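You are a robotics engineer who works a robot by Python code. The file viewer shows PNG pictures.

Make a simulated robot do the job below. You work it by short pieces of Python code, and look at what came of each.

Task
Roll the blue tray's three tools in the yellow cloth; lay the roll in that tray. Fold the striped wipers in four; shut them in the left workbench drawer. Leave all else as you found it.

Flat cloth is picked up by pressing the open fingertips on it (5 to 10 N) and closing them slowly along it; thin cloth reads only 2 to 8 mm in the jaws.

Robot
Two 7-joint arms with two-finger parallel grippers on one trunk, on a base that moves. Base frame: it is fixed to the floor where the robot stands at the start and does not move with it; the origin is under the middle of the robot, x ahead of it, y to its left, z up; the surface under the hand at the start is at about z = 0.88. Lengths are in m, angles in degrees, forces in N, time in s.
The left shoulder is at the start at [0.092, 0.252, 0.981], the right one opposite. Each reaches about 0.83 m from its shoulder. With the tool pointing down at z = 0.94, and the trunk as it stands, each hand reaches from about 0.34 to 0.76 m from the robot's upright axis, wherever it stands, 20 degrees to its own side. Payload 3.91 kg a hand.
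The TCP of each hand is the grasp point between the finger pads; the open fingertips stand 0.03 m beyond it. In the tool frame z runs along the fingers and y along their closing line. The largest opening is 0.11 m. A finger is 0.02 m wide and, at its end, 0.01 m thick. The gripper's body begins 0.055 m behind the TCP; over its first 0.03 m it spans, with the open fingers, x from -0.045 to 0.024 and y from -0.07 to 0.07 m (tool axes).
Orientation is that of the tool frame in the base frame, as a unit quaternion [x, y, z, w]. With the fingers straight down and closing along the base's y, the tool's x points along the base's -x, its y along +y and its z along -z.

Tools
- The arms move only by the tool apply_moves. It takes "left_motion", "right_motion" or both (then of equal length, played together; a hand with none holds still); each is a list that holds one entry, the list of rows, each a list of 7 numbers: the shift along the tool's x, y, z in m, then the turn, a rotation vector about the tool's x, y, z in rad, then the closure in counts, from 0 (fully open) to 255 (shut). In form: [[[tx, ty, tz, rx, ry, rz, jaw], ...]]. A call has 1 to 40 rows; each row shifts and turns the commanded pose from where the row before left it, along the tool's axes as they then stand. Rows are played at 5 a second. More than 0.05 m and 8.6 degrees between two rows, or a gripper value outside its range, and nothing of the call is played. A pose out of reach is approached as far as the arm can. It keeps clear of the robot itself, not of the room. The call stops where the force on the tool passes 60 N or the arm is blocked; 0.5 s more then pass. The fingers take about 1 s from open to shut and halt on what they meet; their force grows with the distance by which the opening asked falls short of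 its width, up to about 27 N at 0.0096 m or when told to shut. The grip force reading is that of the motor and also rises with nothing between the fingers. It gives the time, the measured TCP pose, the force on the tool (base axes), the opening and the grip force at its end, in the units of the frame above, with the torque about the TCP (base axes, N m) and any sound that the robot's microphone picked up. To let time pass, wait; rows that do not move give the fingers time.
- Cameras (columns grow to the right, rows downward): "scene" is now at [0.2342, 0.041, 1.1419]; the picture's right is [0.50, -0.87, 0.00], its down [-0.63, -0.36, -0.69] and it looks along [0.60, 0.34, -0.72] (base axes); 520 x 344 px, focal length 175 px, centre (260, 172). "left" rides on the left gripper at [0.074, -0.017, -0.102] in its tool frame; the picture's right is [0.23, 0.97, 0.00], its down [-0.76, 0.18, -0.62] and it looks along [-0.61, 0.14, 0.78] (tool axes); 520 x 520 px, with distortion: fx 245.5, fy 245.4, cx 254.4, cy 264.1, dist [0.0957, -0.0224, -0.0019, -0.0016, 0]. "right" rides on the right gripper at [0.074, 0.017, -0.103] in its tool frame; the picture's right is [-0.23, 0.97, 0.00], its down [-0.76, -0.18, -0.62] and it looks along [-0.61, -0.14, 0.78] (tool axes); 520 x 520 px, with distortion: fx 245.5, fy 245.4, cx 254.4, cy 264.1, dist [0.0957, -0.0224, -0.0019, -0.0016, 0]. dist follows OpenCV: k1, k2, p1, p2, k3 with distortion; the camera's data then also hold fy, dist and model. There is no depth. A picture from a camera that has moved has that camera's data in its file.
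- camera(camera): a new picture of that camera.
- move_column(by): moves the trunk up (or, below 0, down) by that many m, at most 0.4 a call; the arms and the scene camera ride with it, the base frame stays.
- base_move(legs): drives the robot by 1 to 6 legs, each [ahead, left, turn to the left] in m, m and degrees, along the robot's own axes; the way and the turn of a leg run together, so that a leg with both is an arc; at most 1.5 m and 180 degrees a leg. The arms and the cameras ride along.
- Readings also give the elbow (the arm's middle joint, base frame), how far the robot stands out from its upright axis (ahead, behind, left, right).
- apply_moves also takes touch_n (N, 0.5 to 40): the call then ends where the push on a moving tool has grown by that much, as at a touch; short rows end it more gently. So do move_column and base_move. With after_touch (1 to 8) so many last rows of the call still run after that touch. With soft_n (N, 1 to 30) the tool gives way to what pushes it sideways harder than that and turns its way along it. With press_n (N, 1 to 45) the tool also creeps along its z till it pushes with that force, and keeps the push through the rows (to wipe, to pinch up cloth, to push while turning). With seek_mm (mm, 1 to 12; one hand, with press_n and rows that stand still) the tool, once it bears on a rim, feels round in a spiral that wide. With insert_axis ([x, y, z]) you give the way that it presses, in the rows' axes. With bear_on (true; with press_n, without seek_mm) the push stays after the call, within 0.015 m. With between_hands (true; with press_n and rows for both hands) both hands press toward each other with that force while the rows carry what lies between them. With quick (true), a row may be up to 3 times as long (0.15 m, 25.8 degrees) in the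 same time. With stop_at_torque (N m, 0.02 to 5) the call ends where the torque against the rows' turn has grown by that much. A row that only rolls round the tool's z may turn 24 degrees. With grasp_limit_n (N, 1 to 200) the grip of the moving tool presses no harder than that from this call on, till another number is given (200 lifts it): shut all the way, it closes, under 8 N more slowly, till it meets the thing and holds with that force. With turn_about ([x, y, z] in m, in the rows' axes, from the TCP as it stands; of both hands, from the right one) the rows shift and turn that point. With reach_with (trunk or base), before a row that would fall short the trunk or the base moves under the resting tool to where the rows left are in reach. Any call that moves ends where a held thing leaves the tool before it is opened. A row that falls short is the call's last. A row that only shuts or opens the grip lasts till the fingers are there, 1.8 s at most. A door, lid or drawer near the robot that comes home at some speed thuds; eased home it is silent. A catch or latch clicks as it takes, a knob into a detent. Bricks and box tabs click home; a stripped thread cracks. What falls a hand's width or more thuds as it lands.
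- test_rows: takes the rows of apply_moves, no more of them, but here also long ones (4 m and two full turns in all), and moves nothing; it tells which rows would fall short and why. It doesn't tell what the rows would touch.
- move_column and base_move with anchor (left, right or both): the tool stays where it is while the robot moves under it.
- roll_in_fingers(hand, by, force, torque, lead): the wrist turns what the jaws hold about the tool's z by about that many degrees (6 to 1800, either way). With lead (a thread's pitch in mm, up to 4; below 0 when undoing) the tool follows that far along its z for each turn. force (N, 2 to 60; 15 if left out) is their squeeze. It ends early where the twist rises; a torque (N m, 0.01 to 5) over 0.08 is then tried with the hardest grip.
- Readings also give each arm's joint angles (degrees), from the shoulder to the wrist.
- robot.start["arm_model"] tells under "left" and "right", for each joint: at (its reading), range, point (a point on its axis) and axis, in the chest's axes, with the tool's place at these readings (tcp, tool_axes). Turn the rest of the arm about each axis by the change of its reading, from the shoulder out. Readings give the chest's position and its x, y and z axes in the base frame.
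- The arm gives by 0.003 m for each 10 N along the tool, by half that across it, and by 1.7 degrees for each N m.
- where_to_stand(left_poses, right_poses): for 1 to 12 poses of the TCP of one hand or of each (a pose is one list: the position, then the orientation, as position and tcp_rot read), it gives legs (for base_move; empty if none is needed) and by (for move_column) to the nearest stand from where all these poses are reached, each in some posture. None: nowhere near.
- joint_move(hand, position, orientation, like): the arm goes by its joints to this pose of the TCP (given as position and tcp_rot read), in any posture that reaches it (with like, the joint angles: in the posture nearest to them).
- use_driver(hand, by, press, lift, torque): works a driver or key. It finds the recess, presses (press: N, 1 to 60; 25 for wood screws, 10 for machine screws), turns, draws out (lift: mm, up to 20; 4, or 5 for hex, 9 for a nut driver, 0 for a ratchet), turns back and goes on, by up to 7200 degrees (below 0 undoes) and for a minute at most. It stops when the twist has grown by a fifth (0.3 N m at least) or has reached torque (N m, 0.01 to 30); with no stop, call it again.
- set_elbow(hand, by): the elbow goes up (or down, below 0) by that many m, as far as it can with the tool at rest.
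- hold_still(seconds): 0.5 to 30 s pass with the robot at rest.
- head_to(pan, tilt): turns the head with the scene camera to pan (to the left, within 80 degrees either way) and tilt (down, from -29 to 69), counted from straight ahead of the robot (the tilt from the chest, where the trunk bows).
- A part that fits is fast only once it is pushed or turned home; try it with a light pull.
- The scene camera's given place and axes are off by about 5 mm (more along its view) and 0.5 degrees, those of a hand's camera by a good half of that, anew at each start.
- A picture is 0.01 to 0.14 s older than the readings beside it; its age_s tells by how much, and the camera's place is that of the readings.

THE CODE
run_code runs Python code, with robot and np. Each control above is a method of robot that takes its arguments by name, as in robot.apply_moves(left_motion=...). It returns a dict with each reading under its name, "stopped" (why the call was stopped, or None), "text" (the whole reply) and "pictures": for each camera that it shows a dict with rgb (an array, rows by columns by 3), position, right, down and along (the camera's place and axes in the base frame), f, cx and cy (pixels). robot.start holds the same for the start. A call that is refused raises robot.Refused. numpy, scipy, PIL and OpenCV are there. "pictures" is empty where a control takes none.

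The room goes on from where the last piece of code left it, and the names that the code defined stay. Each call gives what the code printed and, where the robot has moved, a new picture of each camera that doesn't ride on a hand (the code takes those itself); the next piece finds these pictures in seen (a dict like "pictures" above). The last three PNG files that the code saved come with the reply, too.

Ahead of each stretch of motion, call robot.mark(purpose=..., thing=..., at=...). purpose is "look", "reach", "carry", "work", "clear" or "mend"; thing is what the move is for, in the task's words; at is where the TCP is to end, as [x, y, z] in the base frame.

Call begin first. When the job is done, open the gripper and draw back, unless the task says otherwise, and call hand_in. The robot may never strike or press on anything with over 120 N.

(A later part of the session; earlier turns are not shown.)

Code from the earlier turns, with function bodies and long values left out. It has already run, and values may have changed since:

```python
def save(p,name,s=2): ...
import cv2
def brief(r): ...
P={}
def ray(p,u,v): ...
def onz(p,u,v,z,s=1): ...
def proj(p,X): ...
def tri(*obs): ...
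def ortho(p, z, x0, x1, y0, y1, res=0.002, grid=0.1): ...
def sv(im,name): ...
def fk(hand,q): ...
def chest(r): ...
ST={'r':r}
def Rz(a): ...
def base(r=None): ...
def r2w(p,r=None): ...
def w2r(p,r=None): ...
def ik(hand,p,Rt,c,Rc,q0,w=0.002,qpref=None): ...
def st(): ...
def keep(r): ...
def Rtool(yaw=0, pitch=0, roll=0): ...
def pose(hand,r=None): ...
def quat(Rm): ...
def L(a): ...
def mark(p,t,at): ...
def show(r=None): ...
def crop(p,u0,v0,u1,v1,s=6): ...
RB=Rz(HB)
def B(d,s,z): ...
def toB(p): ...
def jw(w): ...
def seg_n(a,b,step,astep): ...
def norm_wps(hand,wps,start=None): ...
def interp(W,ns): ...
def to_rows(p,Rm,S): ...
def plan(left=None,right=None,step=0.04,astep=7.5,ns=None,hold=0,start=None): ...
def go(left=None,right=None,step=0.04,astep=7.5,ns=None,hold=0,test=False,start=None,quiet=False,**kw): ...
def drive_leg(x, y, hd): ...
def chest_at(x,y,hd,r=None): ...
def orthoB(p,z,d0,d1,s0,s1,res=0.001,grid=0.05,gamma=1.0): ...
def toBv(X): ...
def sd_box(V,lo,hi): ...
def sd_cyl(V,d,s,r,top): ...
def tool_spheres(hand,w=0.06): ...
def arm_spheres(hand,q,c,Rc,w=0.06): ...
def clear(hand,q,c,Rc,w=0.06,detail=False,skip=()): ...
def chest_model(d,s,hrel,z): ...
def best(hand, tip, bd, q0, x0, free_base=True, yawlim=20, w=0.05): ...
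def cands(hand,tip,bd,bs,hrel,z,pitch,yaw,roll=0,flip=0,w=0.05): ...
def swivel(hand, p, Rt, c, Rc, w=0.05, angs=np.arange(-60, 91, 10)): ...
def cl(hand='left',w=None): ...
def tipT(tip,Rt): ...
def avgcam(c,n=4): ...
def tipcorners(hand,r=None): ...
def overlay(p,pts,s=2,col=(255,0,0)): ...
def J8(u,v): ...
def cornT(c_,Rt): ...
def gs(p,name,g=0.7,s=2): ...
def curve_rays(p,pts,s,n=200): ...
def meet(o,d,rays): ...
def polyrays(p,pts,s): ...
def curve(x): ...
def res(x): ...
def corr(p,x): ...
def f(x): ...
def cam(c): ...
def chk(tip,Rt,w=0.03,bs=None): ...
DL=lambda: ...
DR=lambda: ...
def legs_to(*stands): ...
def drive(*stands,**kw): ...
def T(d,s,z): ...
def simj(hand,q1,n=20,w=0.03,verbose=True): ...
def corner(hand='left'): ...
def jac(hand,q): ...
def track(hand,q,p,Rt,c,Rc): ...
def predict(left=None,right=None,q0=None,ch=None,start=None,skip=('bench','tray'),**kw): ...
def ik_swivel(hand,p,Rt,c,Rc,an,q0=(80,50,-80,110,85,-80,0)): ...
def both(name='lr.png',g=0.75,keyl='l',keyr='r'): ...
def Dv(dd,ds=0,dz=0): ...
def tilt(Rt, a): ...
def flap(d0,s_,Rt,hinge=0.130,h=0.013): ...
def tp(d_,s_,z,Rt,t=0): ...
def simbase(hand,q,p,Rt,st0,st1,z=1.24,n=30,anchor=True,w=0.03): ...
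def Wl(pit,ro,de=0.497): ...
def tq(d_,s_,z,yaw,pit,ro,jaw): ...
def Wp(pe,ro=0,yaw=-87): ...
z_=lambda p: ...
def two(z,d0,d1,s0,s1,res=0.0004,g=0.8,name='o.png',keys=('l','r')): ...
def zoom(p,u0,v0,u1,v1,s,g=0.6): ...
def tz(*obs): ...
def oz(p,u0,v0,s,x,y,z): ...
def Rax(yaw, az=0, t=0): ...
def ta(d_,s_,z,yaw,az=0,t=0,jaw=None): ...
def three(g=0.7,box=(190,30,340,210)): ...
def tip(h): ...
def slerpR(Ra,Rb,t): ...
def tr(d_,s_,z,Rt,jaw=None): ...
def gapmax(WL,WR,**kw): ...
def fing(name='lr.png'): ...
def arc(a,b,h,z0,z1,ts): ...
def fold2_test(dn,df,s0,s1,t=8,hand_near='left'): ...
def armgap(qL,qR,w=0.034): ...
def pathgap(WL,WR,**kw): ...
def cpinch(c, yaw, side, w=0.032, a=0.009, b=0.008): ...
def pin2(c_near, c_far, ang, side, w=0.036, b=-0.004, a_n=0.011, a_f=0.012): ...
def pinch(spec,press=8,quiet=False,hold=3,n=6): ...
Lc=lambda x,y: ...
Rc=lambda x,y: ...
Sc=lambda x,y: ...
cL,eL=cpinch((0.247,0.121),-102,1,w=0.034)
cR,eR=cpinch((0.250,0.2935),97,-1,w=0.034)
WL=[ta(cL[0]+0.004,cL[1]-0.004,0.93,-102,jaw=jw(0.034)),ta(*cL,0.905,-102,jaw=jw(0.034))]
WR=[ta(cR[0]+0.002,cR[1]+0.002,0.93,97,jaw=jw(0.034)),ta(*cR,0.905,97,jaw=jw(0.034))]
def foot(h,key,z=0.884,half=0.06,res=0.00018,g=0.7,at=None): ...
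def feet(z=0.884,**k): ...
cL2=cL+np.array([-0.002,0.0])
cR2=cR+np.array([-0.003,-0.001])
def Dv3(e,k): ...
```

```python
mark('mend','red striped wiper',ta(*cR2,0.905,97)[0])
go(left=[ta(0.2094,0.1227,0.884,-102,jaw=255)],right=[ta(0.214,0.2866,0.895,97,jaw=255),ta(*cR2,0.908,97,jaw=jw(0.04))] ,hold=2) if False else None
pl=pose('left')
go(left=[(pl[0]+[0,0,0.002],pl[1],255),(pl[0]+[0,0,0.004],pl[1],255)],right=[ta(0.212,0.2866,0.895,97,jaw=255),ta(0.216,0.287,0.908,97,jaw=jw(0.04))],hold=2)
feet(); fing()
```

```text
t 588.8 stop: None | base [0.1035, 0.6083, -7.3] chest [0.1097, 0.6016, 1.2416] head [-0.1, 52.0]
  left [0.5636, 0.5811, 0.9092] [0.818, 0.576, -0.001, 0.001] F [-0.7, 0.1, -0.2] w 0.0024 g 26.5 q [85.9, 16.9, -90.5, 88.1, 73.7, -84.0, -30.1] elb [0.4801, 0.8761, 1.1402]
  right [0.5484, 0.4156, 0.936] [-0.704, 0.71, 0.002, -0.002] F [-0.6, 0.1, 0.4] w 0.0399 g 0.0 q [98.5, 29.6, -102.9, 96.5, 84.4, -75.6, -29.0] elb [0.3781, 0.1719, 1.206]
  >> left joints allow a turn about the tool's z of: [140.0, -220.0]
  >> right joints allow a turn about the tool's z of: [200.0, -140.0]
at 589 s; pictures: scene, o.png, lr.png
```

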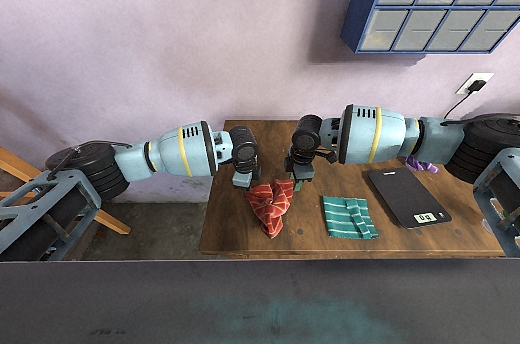

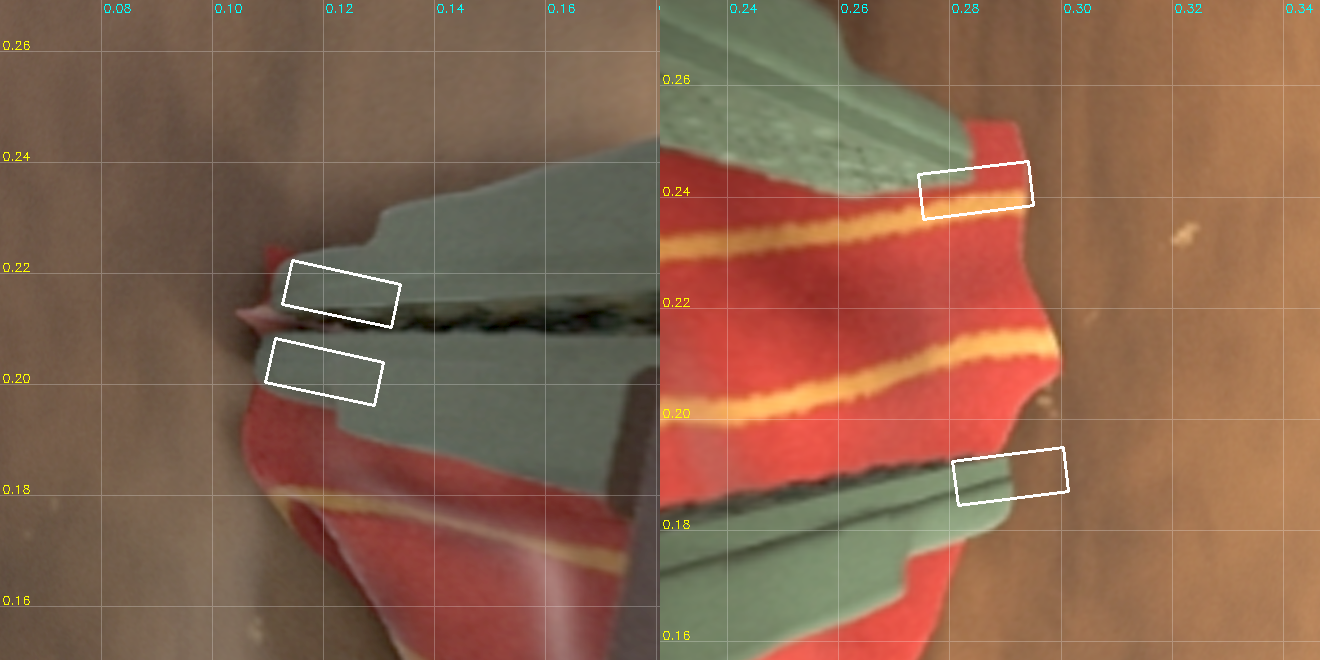

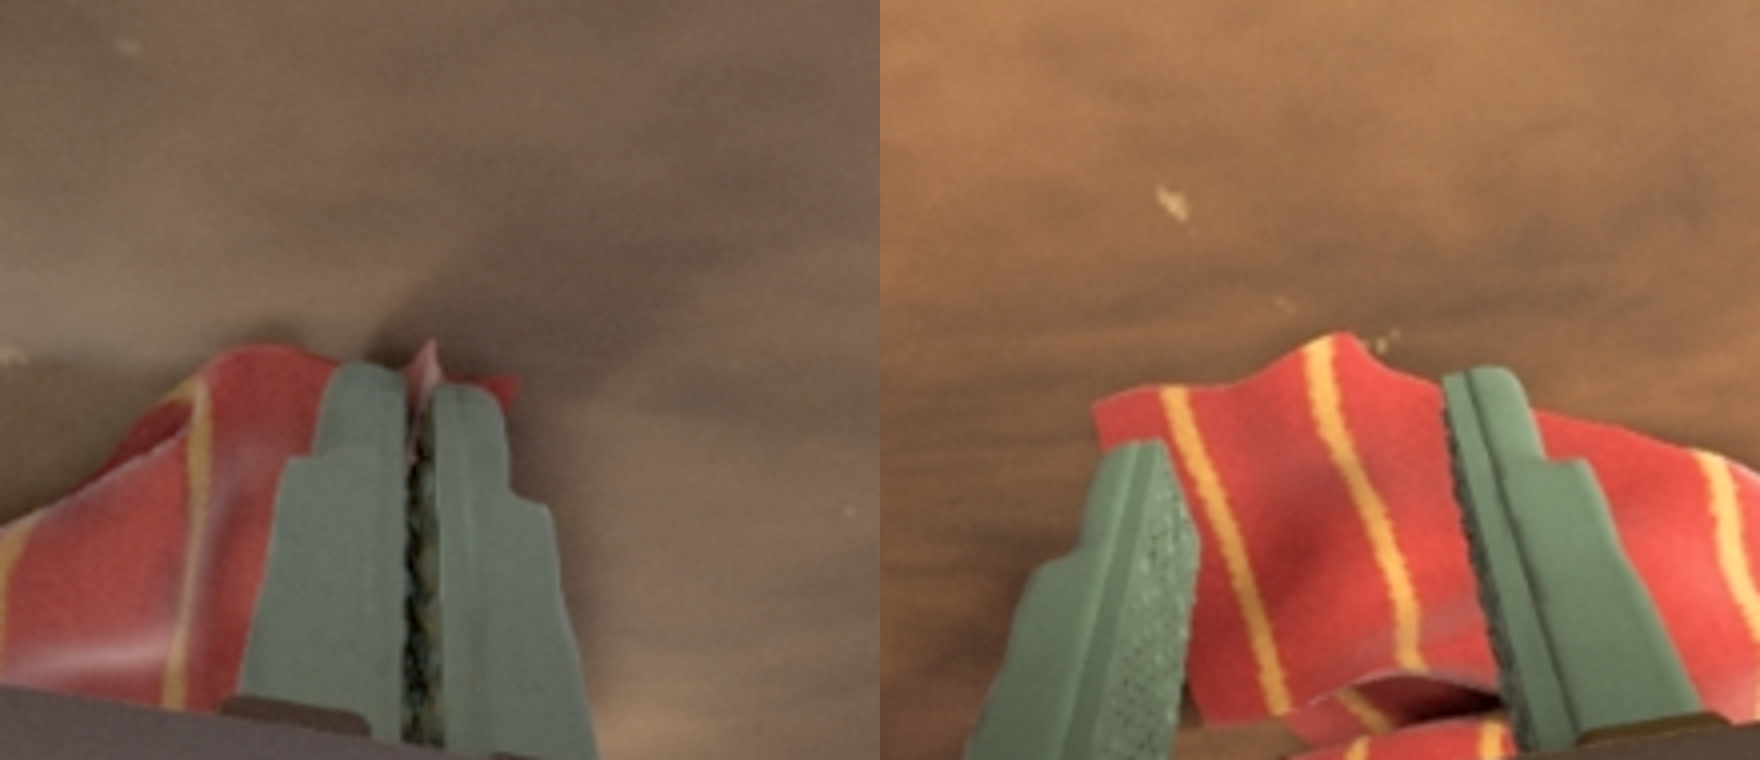

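```python
go(right=[ta(0.217,0.281,0.887,90,jaw=jw(0.04))],quiet=True)
r=pinch({'right':Dv3((-1,0),0.003)},press=10,n=8)
fing()
```

```text
t 598.4 stop: None | base [0.1035, 0.6083, -7.3] chest [0.1091, 0.6021, 1.2416] head [-0.1, 52.0]
  left [0.5632, 0.5813, 0.9091] [0.818, 0.576, -0.001, 0.001] F [-0.5, -0.3, -0.1] w 0.0026 g 26.4 q [85.8, 16.9, -90.5, 88.0, 73.7, -83.9, -30.2] elb [0.4801, 0.8761, 1.1402]
  right [0.5487, 0.4236, 0.9097] [-0.659, 0.752, 0.0, 0.0] F [0.3, 0.0, 9.8] w 0.0051 g 4.0 q [95.4, 27.9, -103.2, 94.4, 81.6, -73.9, -21.4] elb [0.3811, 0.1811, 1.1891]
  >> right joints allow a turn about the tool's z of: [200.0, -150.0]
  !! right off by [ 0.0003  0.0007 -0.0069]
at 598 s; pictures: scene, lr.png
```

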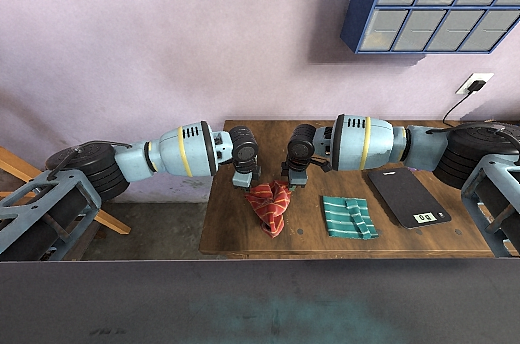

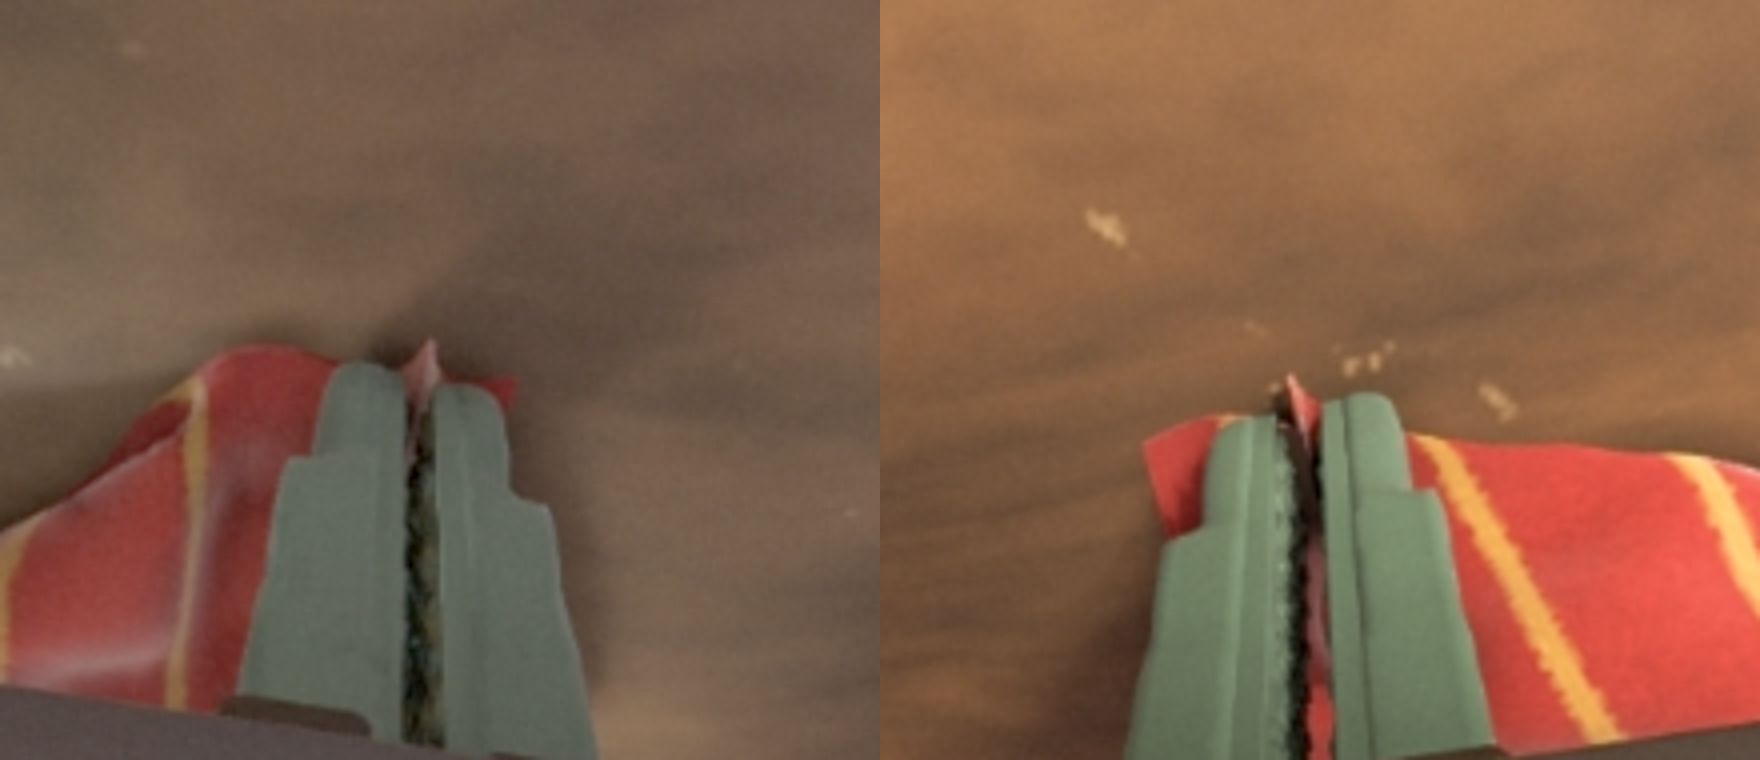

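```python
pr=pose('right'); pl=pose('left')
go(right=[(pr[0]+[0,0,0.002],pr[1],255)],hold=2,quiet=True); print(ST['r']['right_gripper_width'],ST['r']['right_grasp_force'])
WL=[ta(0.205,0.115,0.93,-97,jaw=255),ta(0.19,0.085,1.03,-90,jaw=255),ta(0.18,0.07,1.14,-90,jaw=255)]
WR=[ta(0.208,0.284,0.93,90,jaw=255),ta(0.19,0.288,1.03,90,jaw=255),ta(0.18,0.295,1.14,90,jaw=255)]
mark('mend','red striped wiper',WR[-1][0])
if ST['r']['right_gripper_width']>0.001:
    go(left=WL,right=WR,step=0.03,hold=2)
    three(box=(190,60,350,260))
```

```text
0.0019 26.4
t 601.7 stop: None | base [0.1036, 0.6083, -7.3] chest [0.1103, 0.6016, 1.2415] head [-0.1, 52.0]
  left [0.5407, 0.6354, 1.17] [0.752, 0.659, 0.001, 0.001] F [-0.5, 0.2, -0.4] w 0.0026 g 26.6 q [112.7, 26.6, -80.8, 101.7, 101.1, -101.3, -13.2] elb [0.481, 0.9308, 1.2938]
  right [0.5124, 0.4144, 1.167] [-0.66, 0.751, -0.003, -0.003] F [-0.3, 0.6, -0.1] w 0.0019 g 27.1 q [119.0, 33.8, -89.2, 104.9, 105.1, -96.4, -18.2] elb [0.3549, 0.154, 1.3179]
  >> left joints allow a turn about the tool's z of: [160.0, -190.0]
  >> right joints allow a turn about the tool's z of: [220.0, -150.0]
at 604 s; pictures: scene, s.png, r.png, l.png
```

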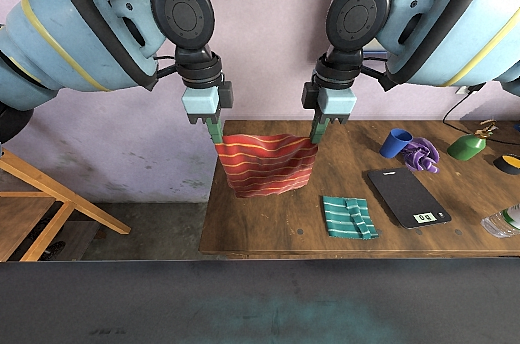

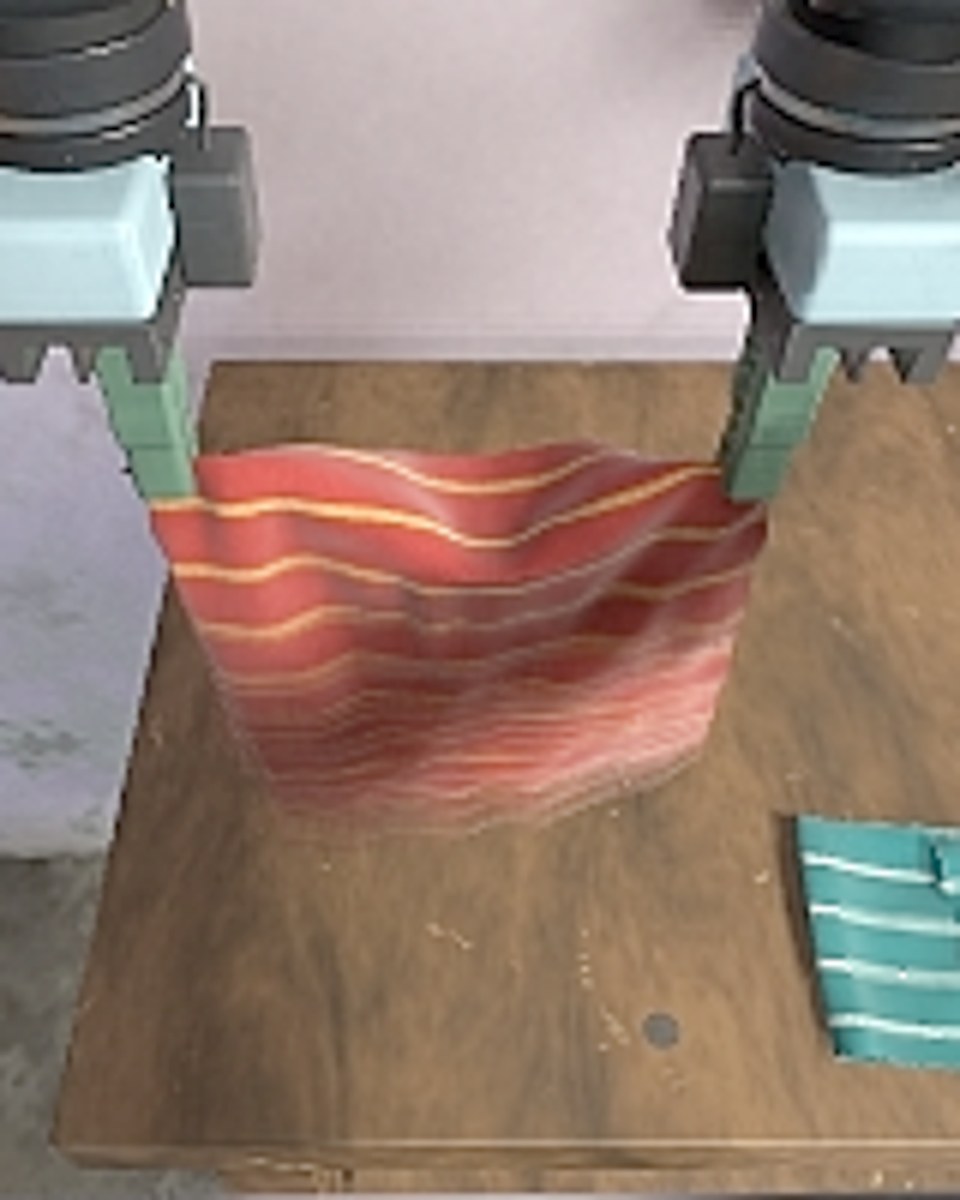

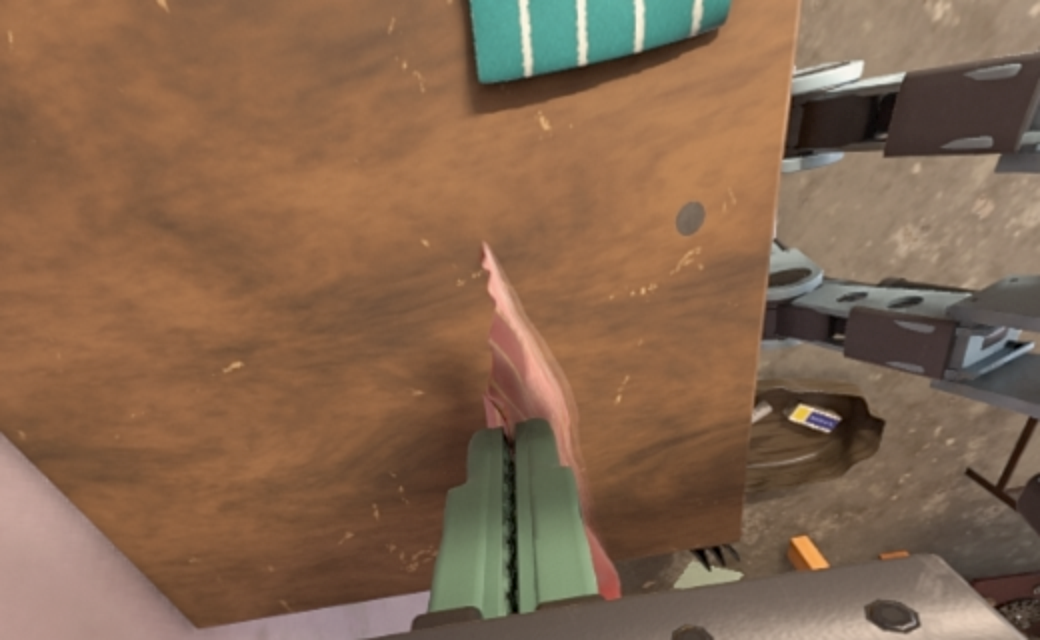

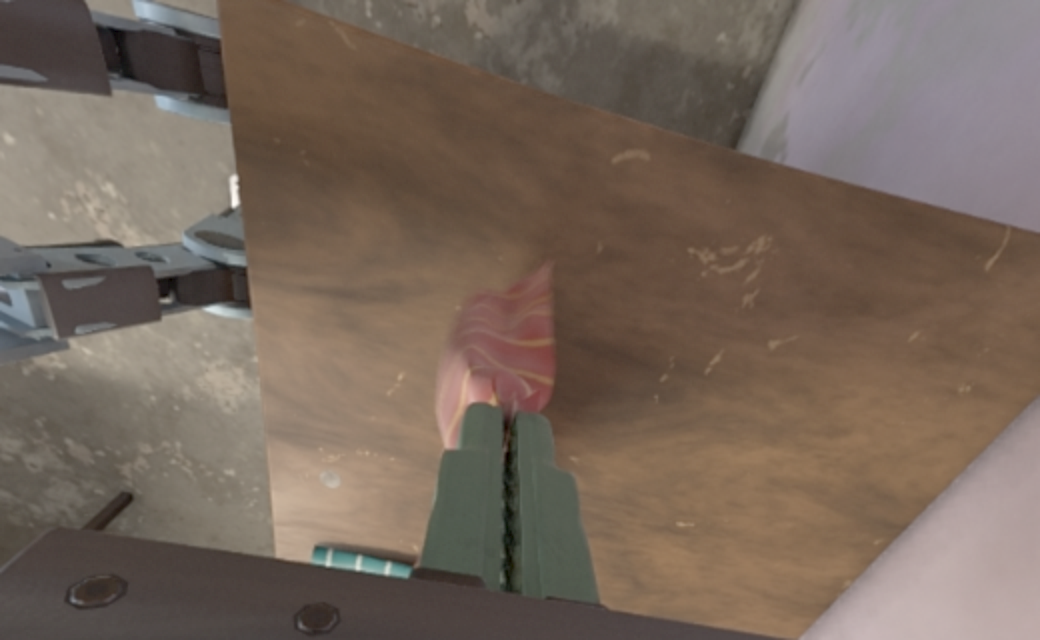

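```python
WL=[ta(0.185,0.045,1.125,-90,jaw=255)]; WR=[ta(0.185,0.317,1.128,90,jaw=255)]
mark('work','red striped wiper',WR[-1][0])
go(left=WL,right=WR,step=0.008,hold=2)
P['s']=cam('scene'); sv(zoom(P['s'],190,60,350,260,6,0.7),'s.png'); both()
```

```text
t 605.4 stop: None | base [0.1035, 0.6083, -7.3] chest [0.1095, 0.6019, 1.2416] head [-0.1, 52.0]
  left [0.5481, 0.6564, 1.1548] [0.751, 0.661, -0.005, 0.002] F [-2.1, -13.0, -0.2] w 0.0024 g 26.4 q [110.7, 30.4, -81.0, 103.2, 99.9, -100.4, -15.5] elb [0.4769, 0.9509, 1.2818]
  right [0.5137, 0.3953, 1.1579] [-0.662, 0.749, 0.004, 0.008] F [1.0, 13.5, 0.0] w 0.0019 g 27.2 q [117.5, 37.4, -89.0, 106.1, 103.9, -95.2, -20.9] elb [0.344, 0.1371, 1.308]
  >> left joints allow a turn about the tool's z of: [150.0, -190.0]
  >> right joints allow a turn about the tool's z of: [210.0, -150.0]
  !! left off by [-0.0015 -0.004  -0.0002]
  !! right off by [-0.0006  0.0046 -0.0001]
at 607 s; pictures: scene, s.png, lr.png
```

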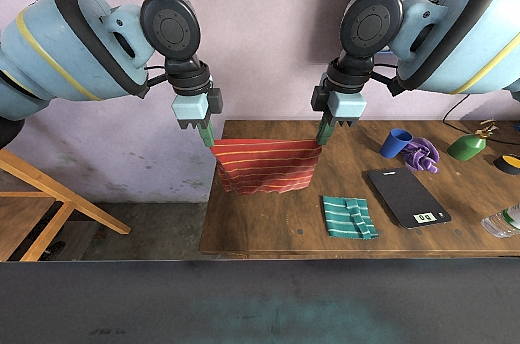

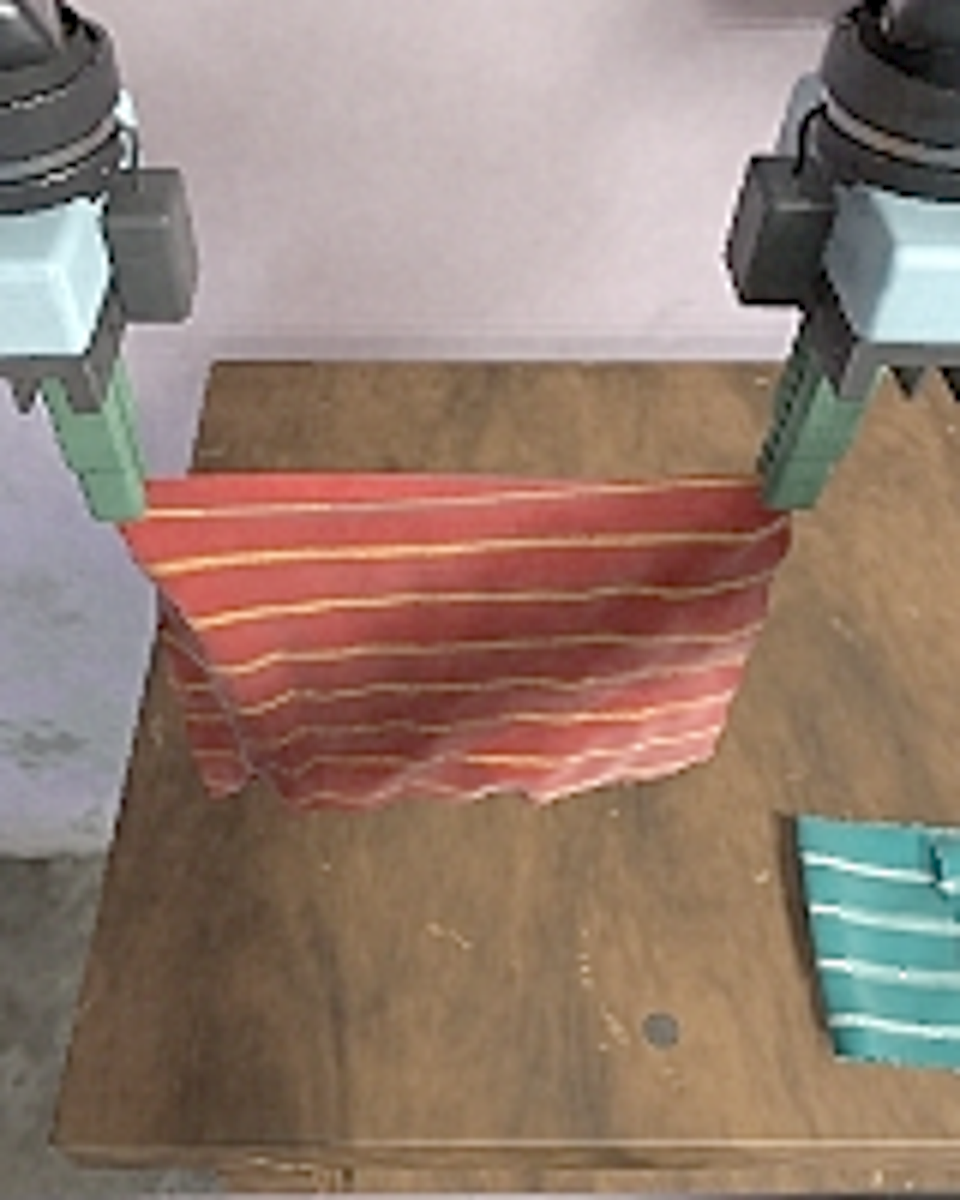

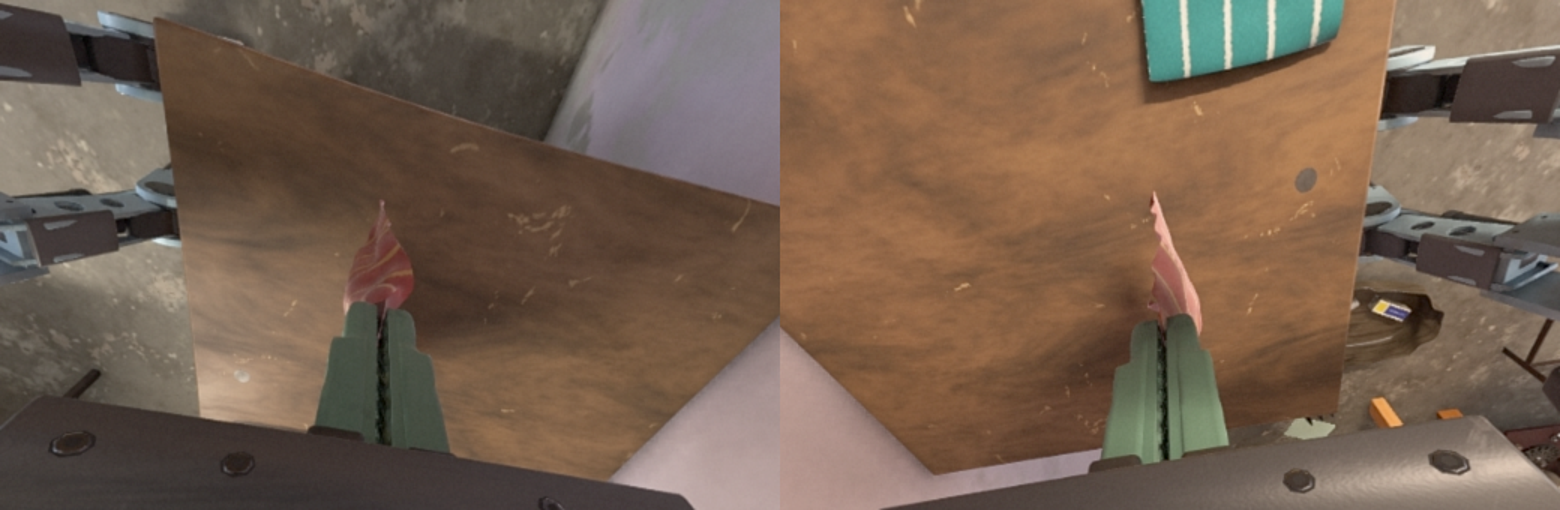

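```python
WL=[ta(0.185,0.054,1.122,-90,jaw=255)]; WR=[ta(0.185,0.308,1.128,90,jaw=255)]
go(left=WL,right=WR,step=0.008,hold=3)
P['s']=avgcam('scene'); P['l']=avgcam('left'); P['r']=avgcam('right')
sv(zoom(P['s'],195,120,335,205,11,0.7),'s.png'); sv(np.hstack([zoom(P['l'],205,120,305,240,8,0.55),zoom(P['r'],205,120,305,240,8,0.8)]),'lr.png')
```

```text
t 607.5 stop: None | base [0.1035, 0.6083, -7.3] chest [0.1096, 0.6018, 1.2416] head [-0.1, 52.0]
  left [0.5491, 0.6533, 1.1521] [0.751, 0.66, 0.004, 0.0] F [-1.1, -6.5, -0.1] w 0.0024 g 26.7 q [110.7, 29.5, -81.5, 102.9, 99.0, -100.7, -15.2] elb [0.4779, 0.9472, 1.2819]
  right [0.5159, 0.3971, 1.1581] [-0.657, 0.754, 0.0, -0.004] F [0.1, 7.0, -0.2] w 0.0019 g 26.6 q [117.7, 36.2, -89.4, 104.9, 104.0, -96.3, -20.1] elb [0.3481, 0.1429, 1.31]
  >> left joints allow a turn about the tool's z of: [150.0, -190.0]
  >> right joints allow a turn about the tool's z of: [210.0, -150.0]
at 608 s; pictures: scene, s.png, lr.png
```

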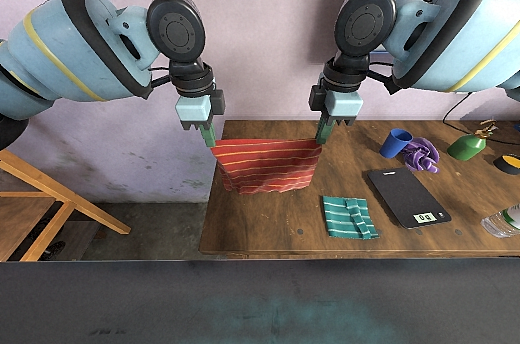

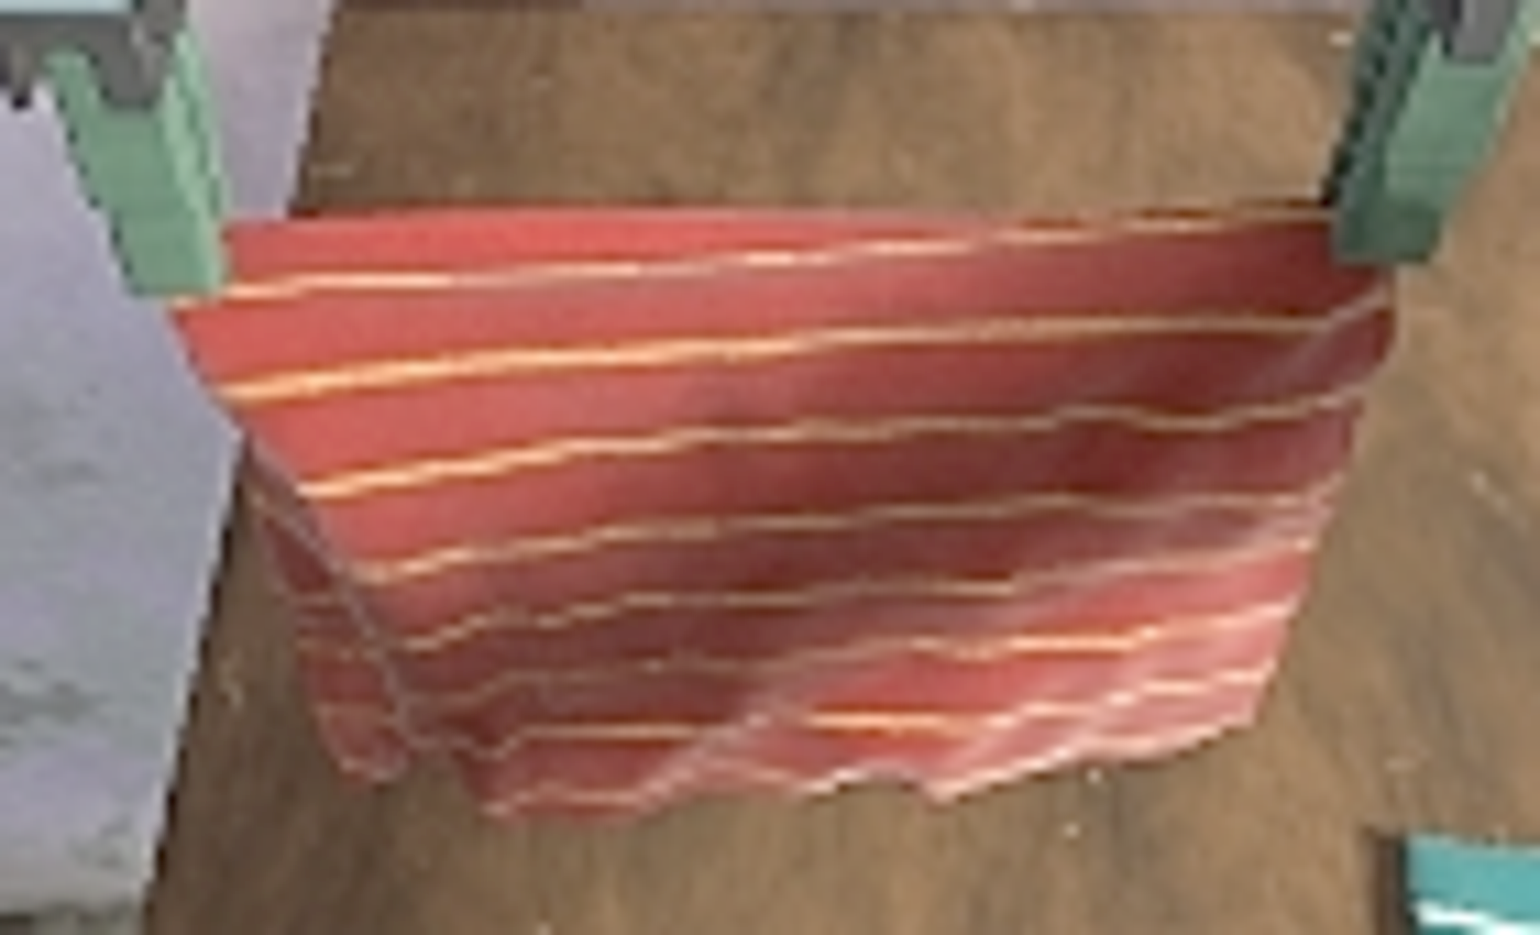

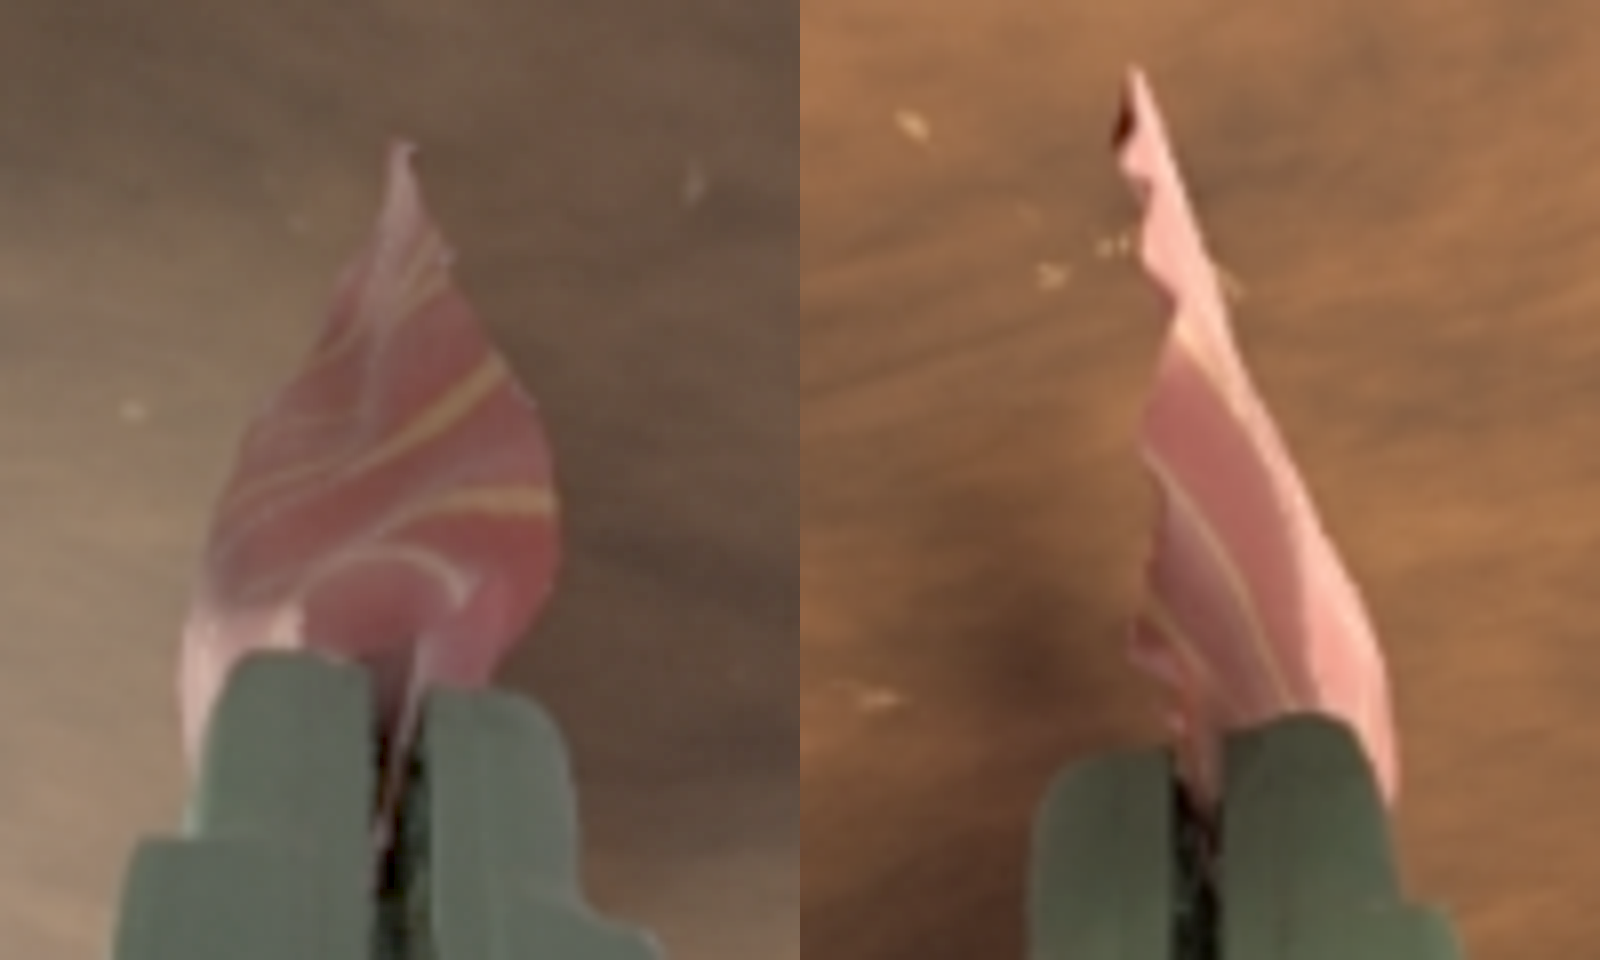

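```python
print(tz((P['l'],205,120,8,400,140),(P['s'],195,120,11,350,778)))
print(tz((P['r'],205,120,8,335,65),(P['s'],195,120,11,1250,715)))
print(toB(tip('left')) if abs(tip('left')[0])>0.4 else tip('left'), tip('right'))
```

```text
(array([0.1889, 0.0495, 0.9076]), [0.0018, 0.0018])
(array([0.1961, 0.3261, 0.9223]), [0.0057, 0.0057])
[0.1856 0.0519 1.1221] [0.5157 0.3969 1.1281]
at 608 s; pictures: none, as the robot has not moved
```

```python
sl,sr=0.056,0.304
prof=[(0.10,1.125),(0.04,1.115)]
go(left=[ta(d,sl,z,-90,jaw=255) for d,z in prof],right=[ta(d,sr,z-0.005,90,jaw=255) for d,z in prof],step=0.02,hold=3,quiet=True)
prof=[(0.062,1.075),(0.11,1.025),(0.18,0.965),(0.255,0.905)]
WL=[ta(d,sl,z,-90,jaw=255) for d,z in prof]; WR=[ta(d,sr,z-0.005,90,jaw=255) for d,z in prof]
mark('mend','red striped wiper',WR[-1][0])
go(left=WL,right=WR,step=0.022)
P['s']=avgcam('scene'); sv(zoom(P['s'],190,140,340,265,8,0.7),'s.png'); both()
```

```text
t 614.2 stop: None | base [0.1035, 0.6083, -7.3] chest [0.1099, 0.6016, 1.2412] head [-0.1, 52.0]
  left [0.6182, 0.6398, 0.9349] [0.752, 0.659, 0.003, 0.0] F [-0.7, -0.5, -0.5] w 0.0024 g 26.8 q [92.6, 23.5, -94.0, 84.7, 80.8, -81.2, -27.8] elb [0.4842, 0.9132, 1.1769]
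  right [0.5857, 0.3942, 0.9298] [-0.659, 0.752, 0.0, -0.002] F [-0.2, 0.6, 0.1] w 0.0019 g 27.0 q [97.3, 28.4, -101.7, 87.1, 85.4, -75.6, -30.2] elb [0.3811, 0.1782, 1.2002]
  >> left joints allow a turn about the tool's z of: [140.0, -200.0]
  >> right joints allow a turn about the tool's z of: [200.0, -140.0]
at 614 s; pictures: scene, s.png, lr.png
```

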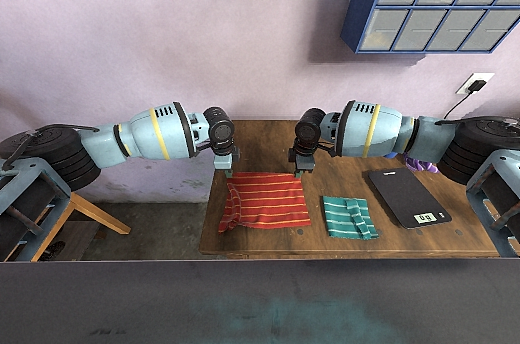

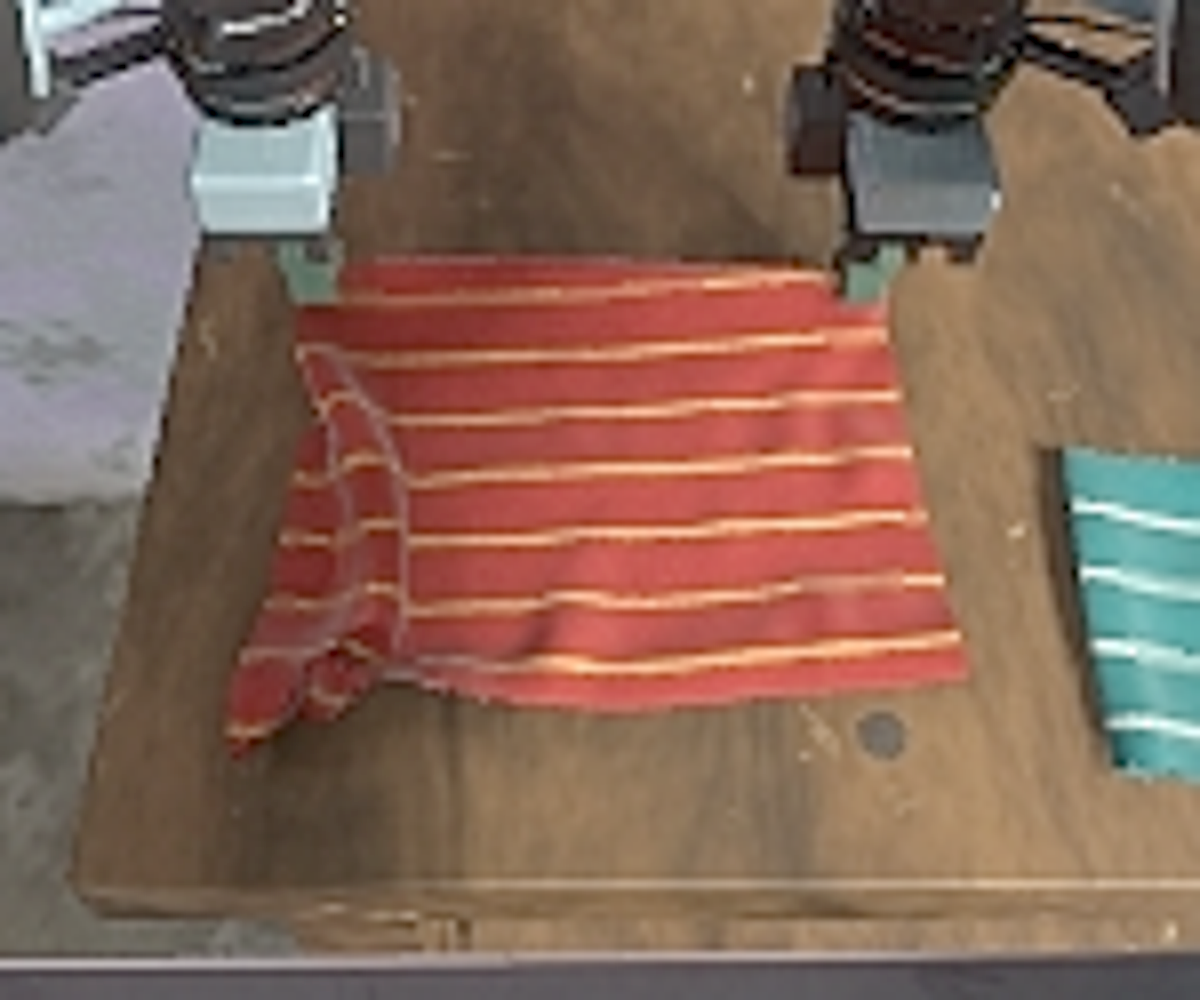

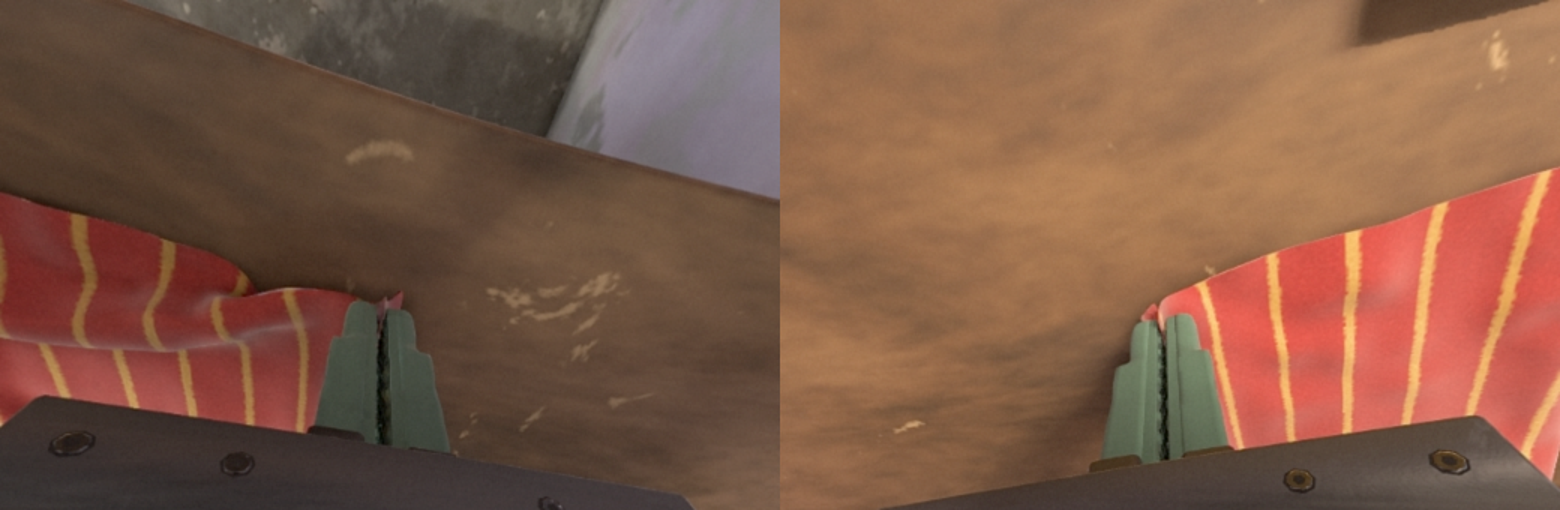

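```python
go(left=[ta(0.268,sl,0.889,-90,jaw=255)],right=[ta(0.268,sr,0.889,90,jaw=255)],quiet=True)
j=jw(0.036)
go(left=[ta(0.275,sl,0.891,-90,jaw=j)],right=[ta(0.275,sr,0.891,90,jaw=j)],ns=[3],hold=1,quiet=True)
WL=[ta(0.28,sl,0.925,-90,jaw=j),ta(0.22,sl,0.96,-90,jaw=j),ta(0.10,0.055,0.96,-90,jaw=j)]
WR=[ta(0.28,sr,0.925,90,jaw=j),ta(0.22,sr,0.96,90,jaw=j),ta(0.11,0.315,0.96,90,jaw=j)]
mark('reach','red striped wiper',WR[-1][0])
go(left=WL,right=WR)
P['s']=avgcam('scene'); sv(zoom(P['s'],190,140,340,265,8,0.7),'s.png'); both(); two(0.883,0.0,0.34,0.0,0.36,res=0.0005,g=0.65)
```

```text
t 617.8 stop: None | base [0.1035, 0.6083, -7.3] chest [0.1095, 0.6017, 1.2414] head [-0.1, 52.0]
  left [0.4644, 0.661, 0.9906] [0.75, 0.661, 0.002, 0.0] F [-0.4, 0.0, -0.5] w 0.0355 g 0.0 q [95.7, 33.5, -92.6, 122.5, 81.1, -87.9, -0.5] elb [0.4709, 0.969, 1.1971]
  right [0.4405, 0.4018, 0.9919] [-0.659, 0.752, 0.0, -0.002] F [-0.2, 0.3, -0.3] w 0.0354 g 0.0 q [103.0, 41.8, -100.4, 124.2, 84.1, -81.6, -7.0] elb [0.3361, 0.116, 1.2312]
  >> left joints allow a turn about the tool's z of: [170.0, -170.0]
  >> right joints allow a turn about the tool's z of: [180.0, -160.0]
at 618 s; pictures: scene, s.png, lr.png, o.png
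```

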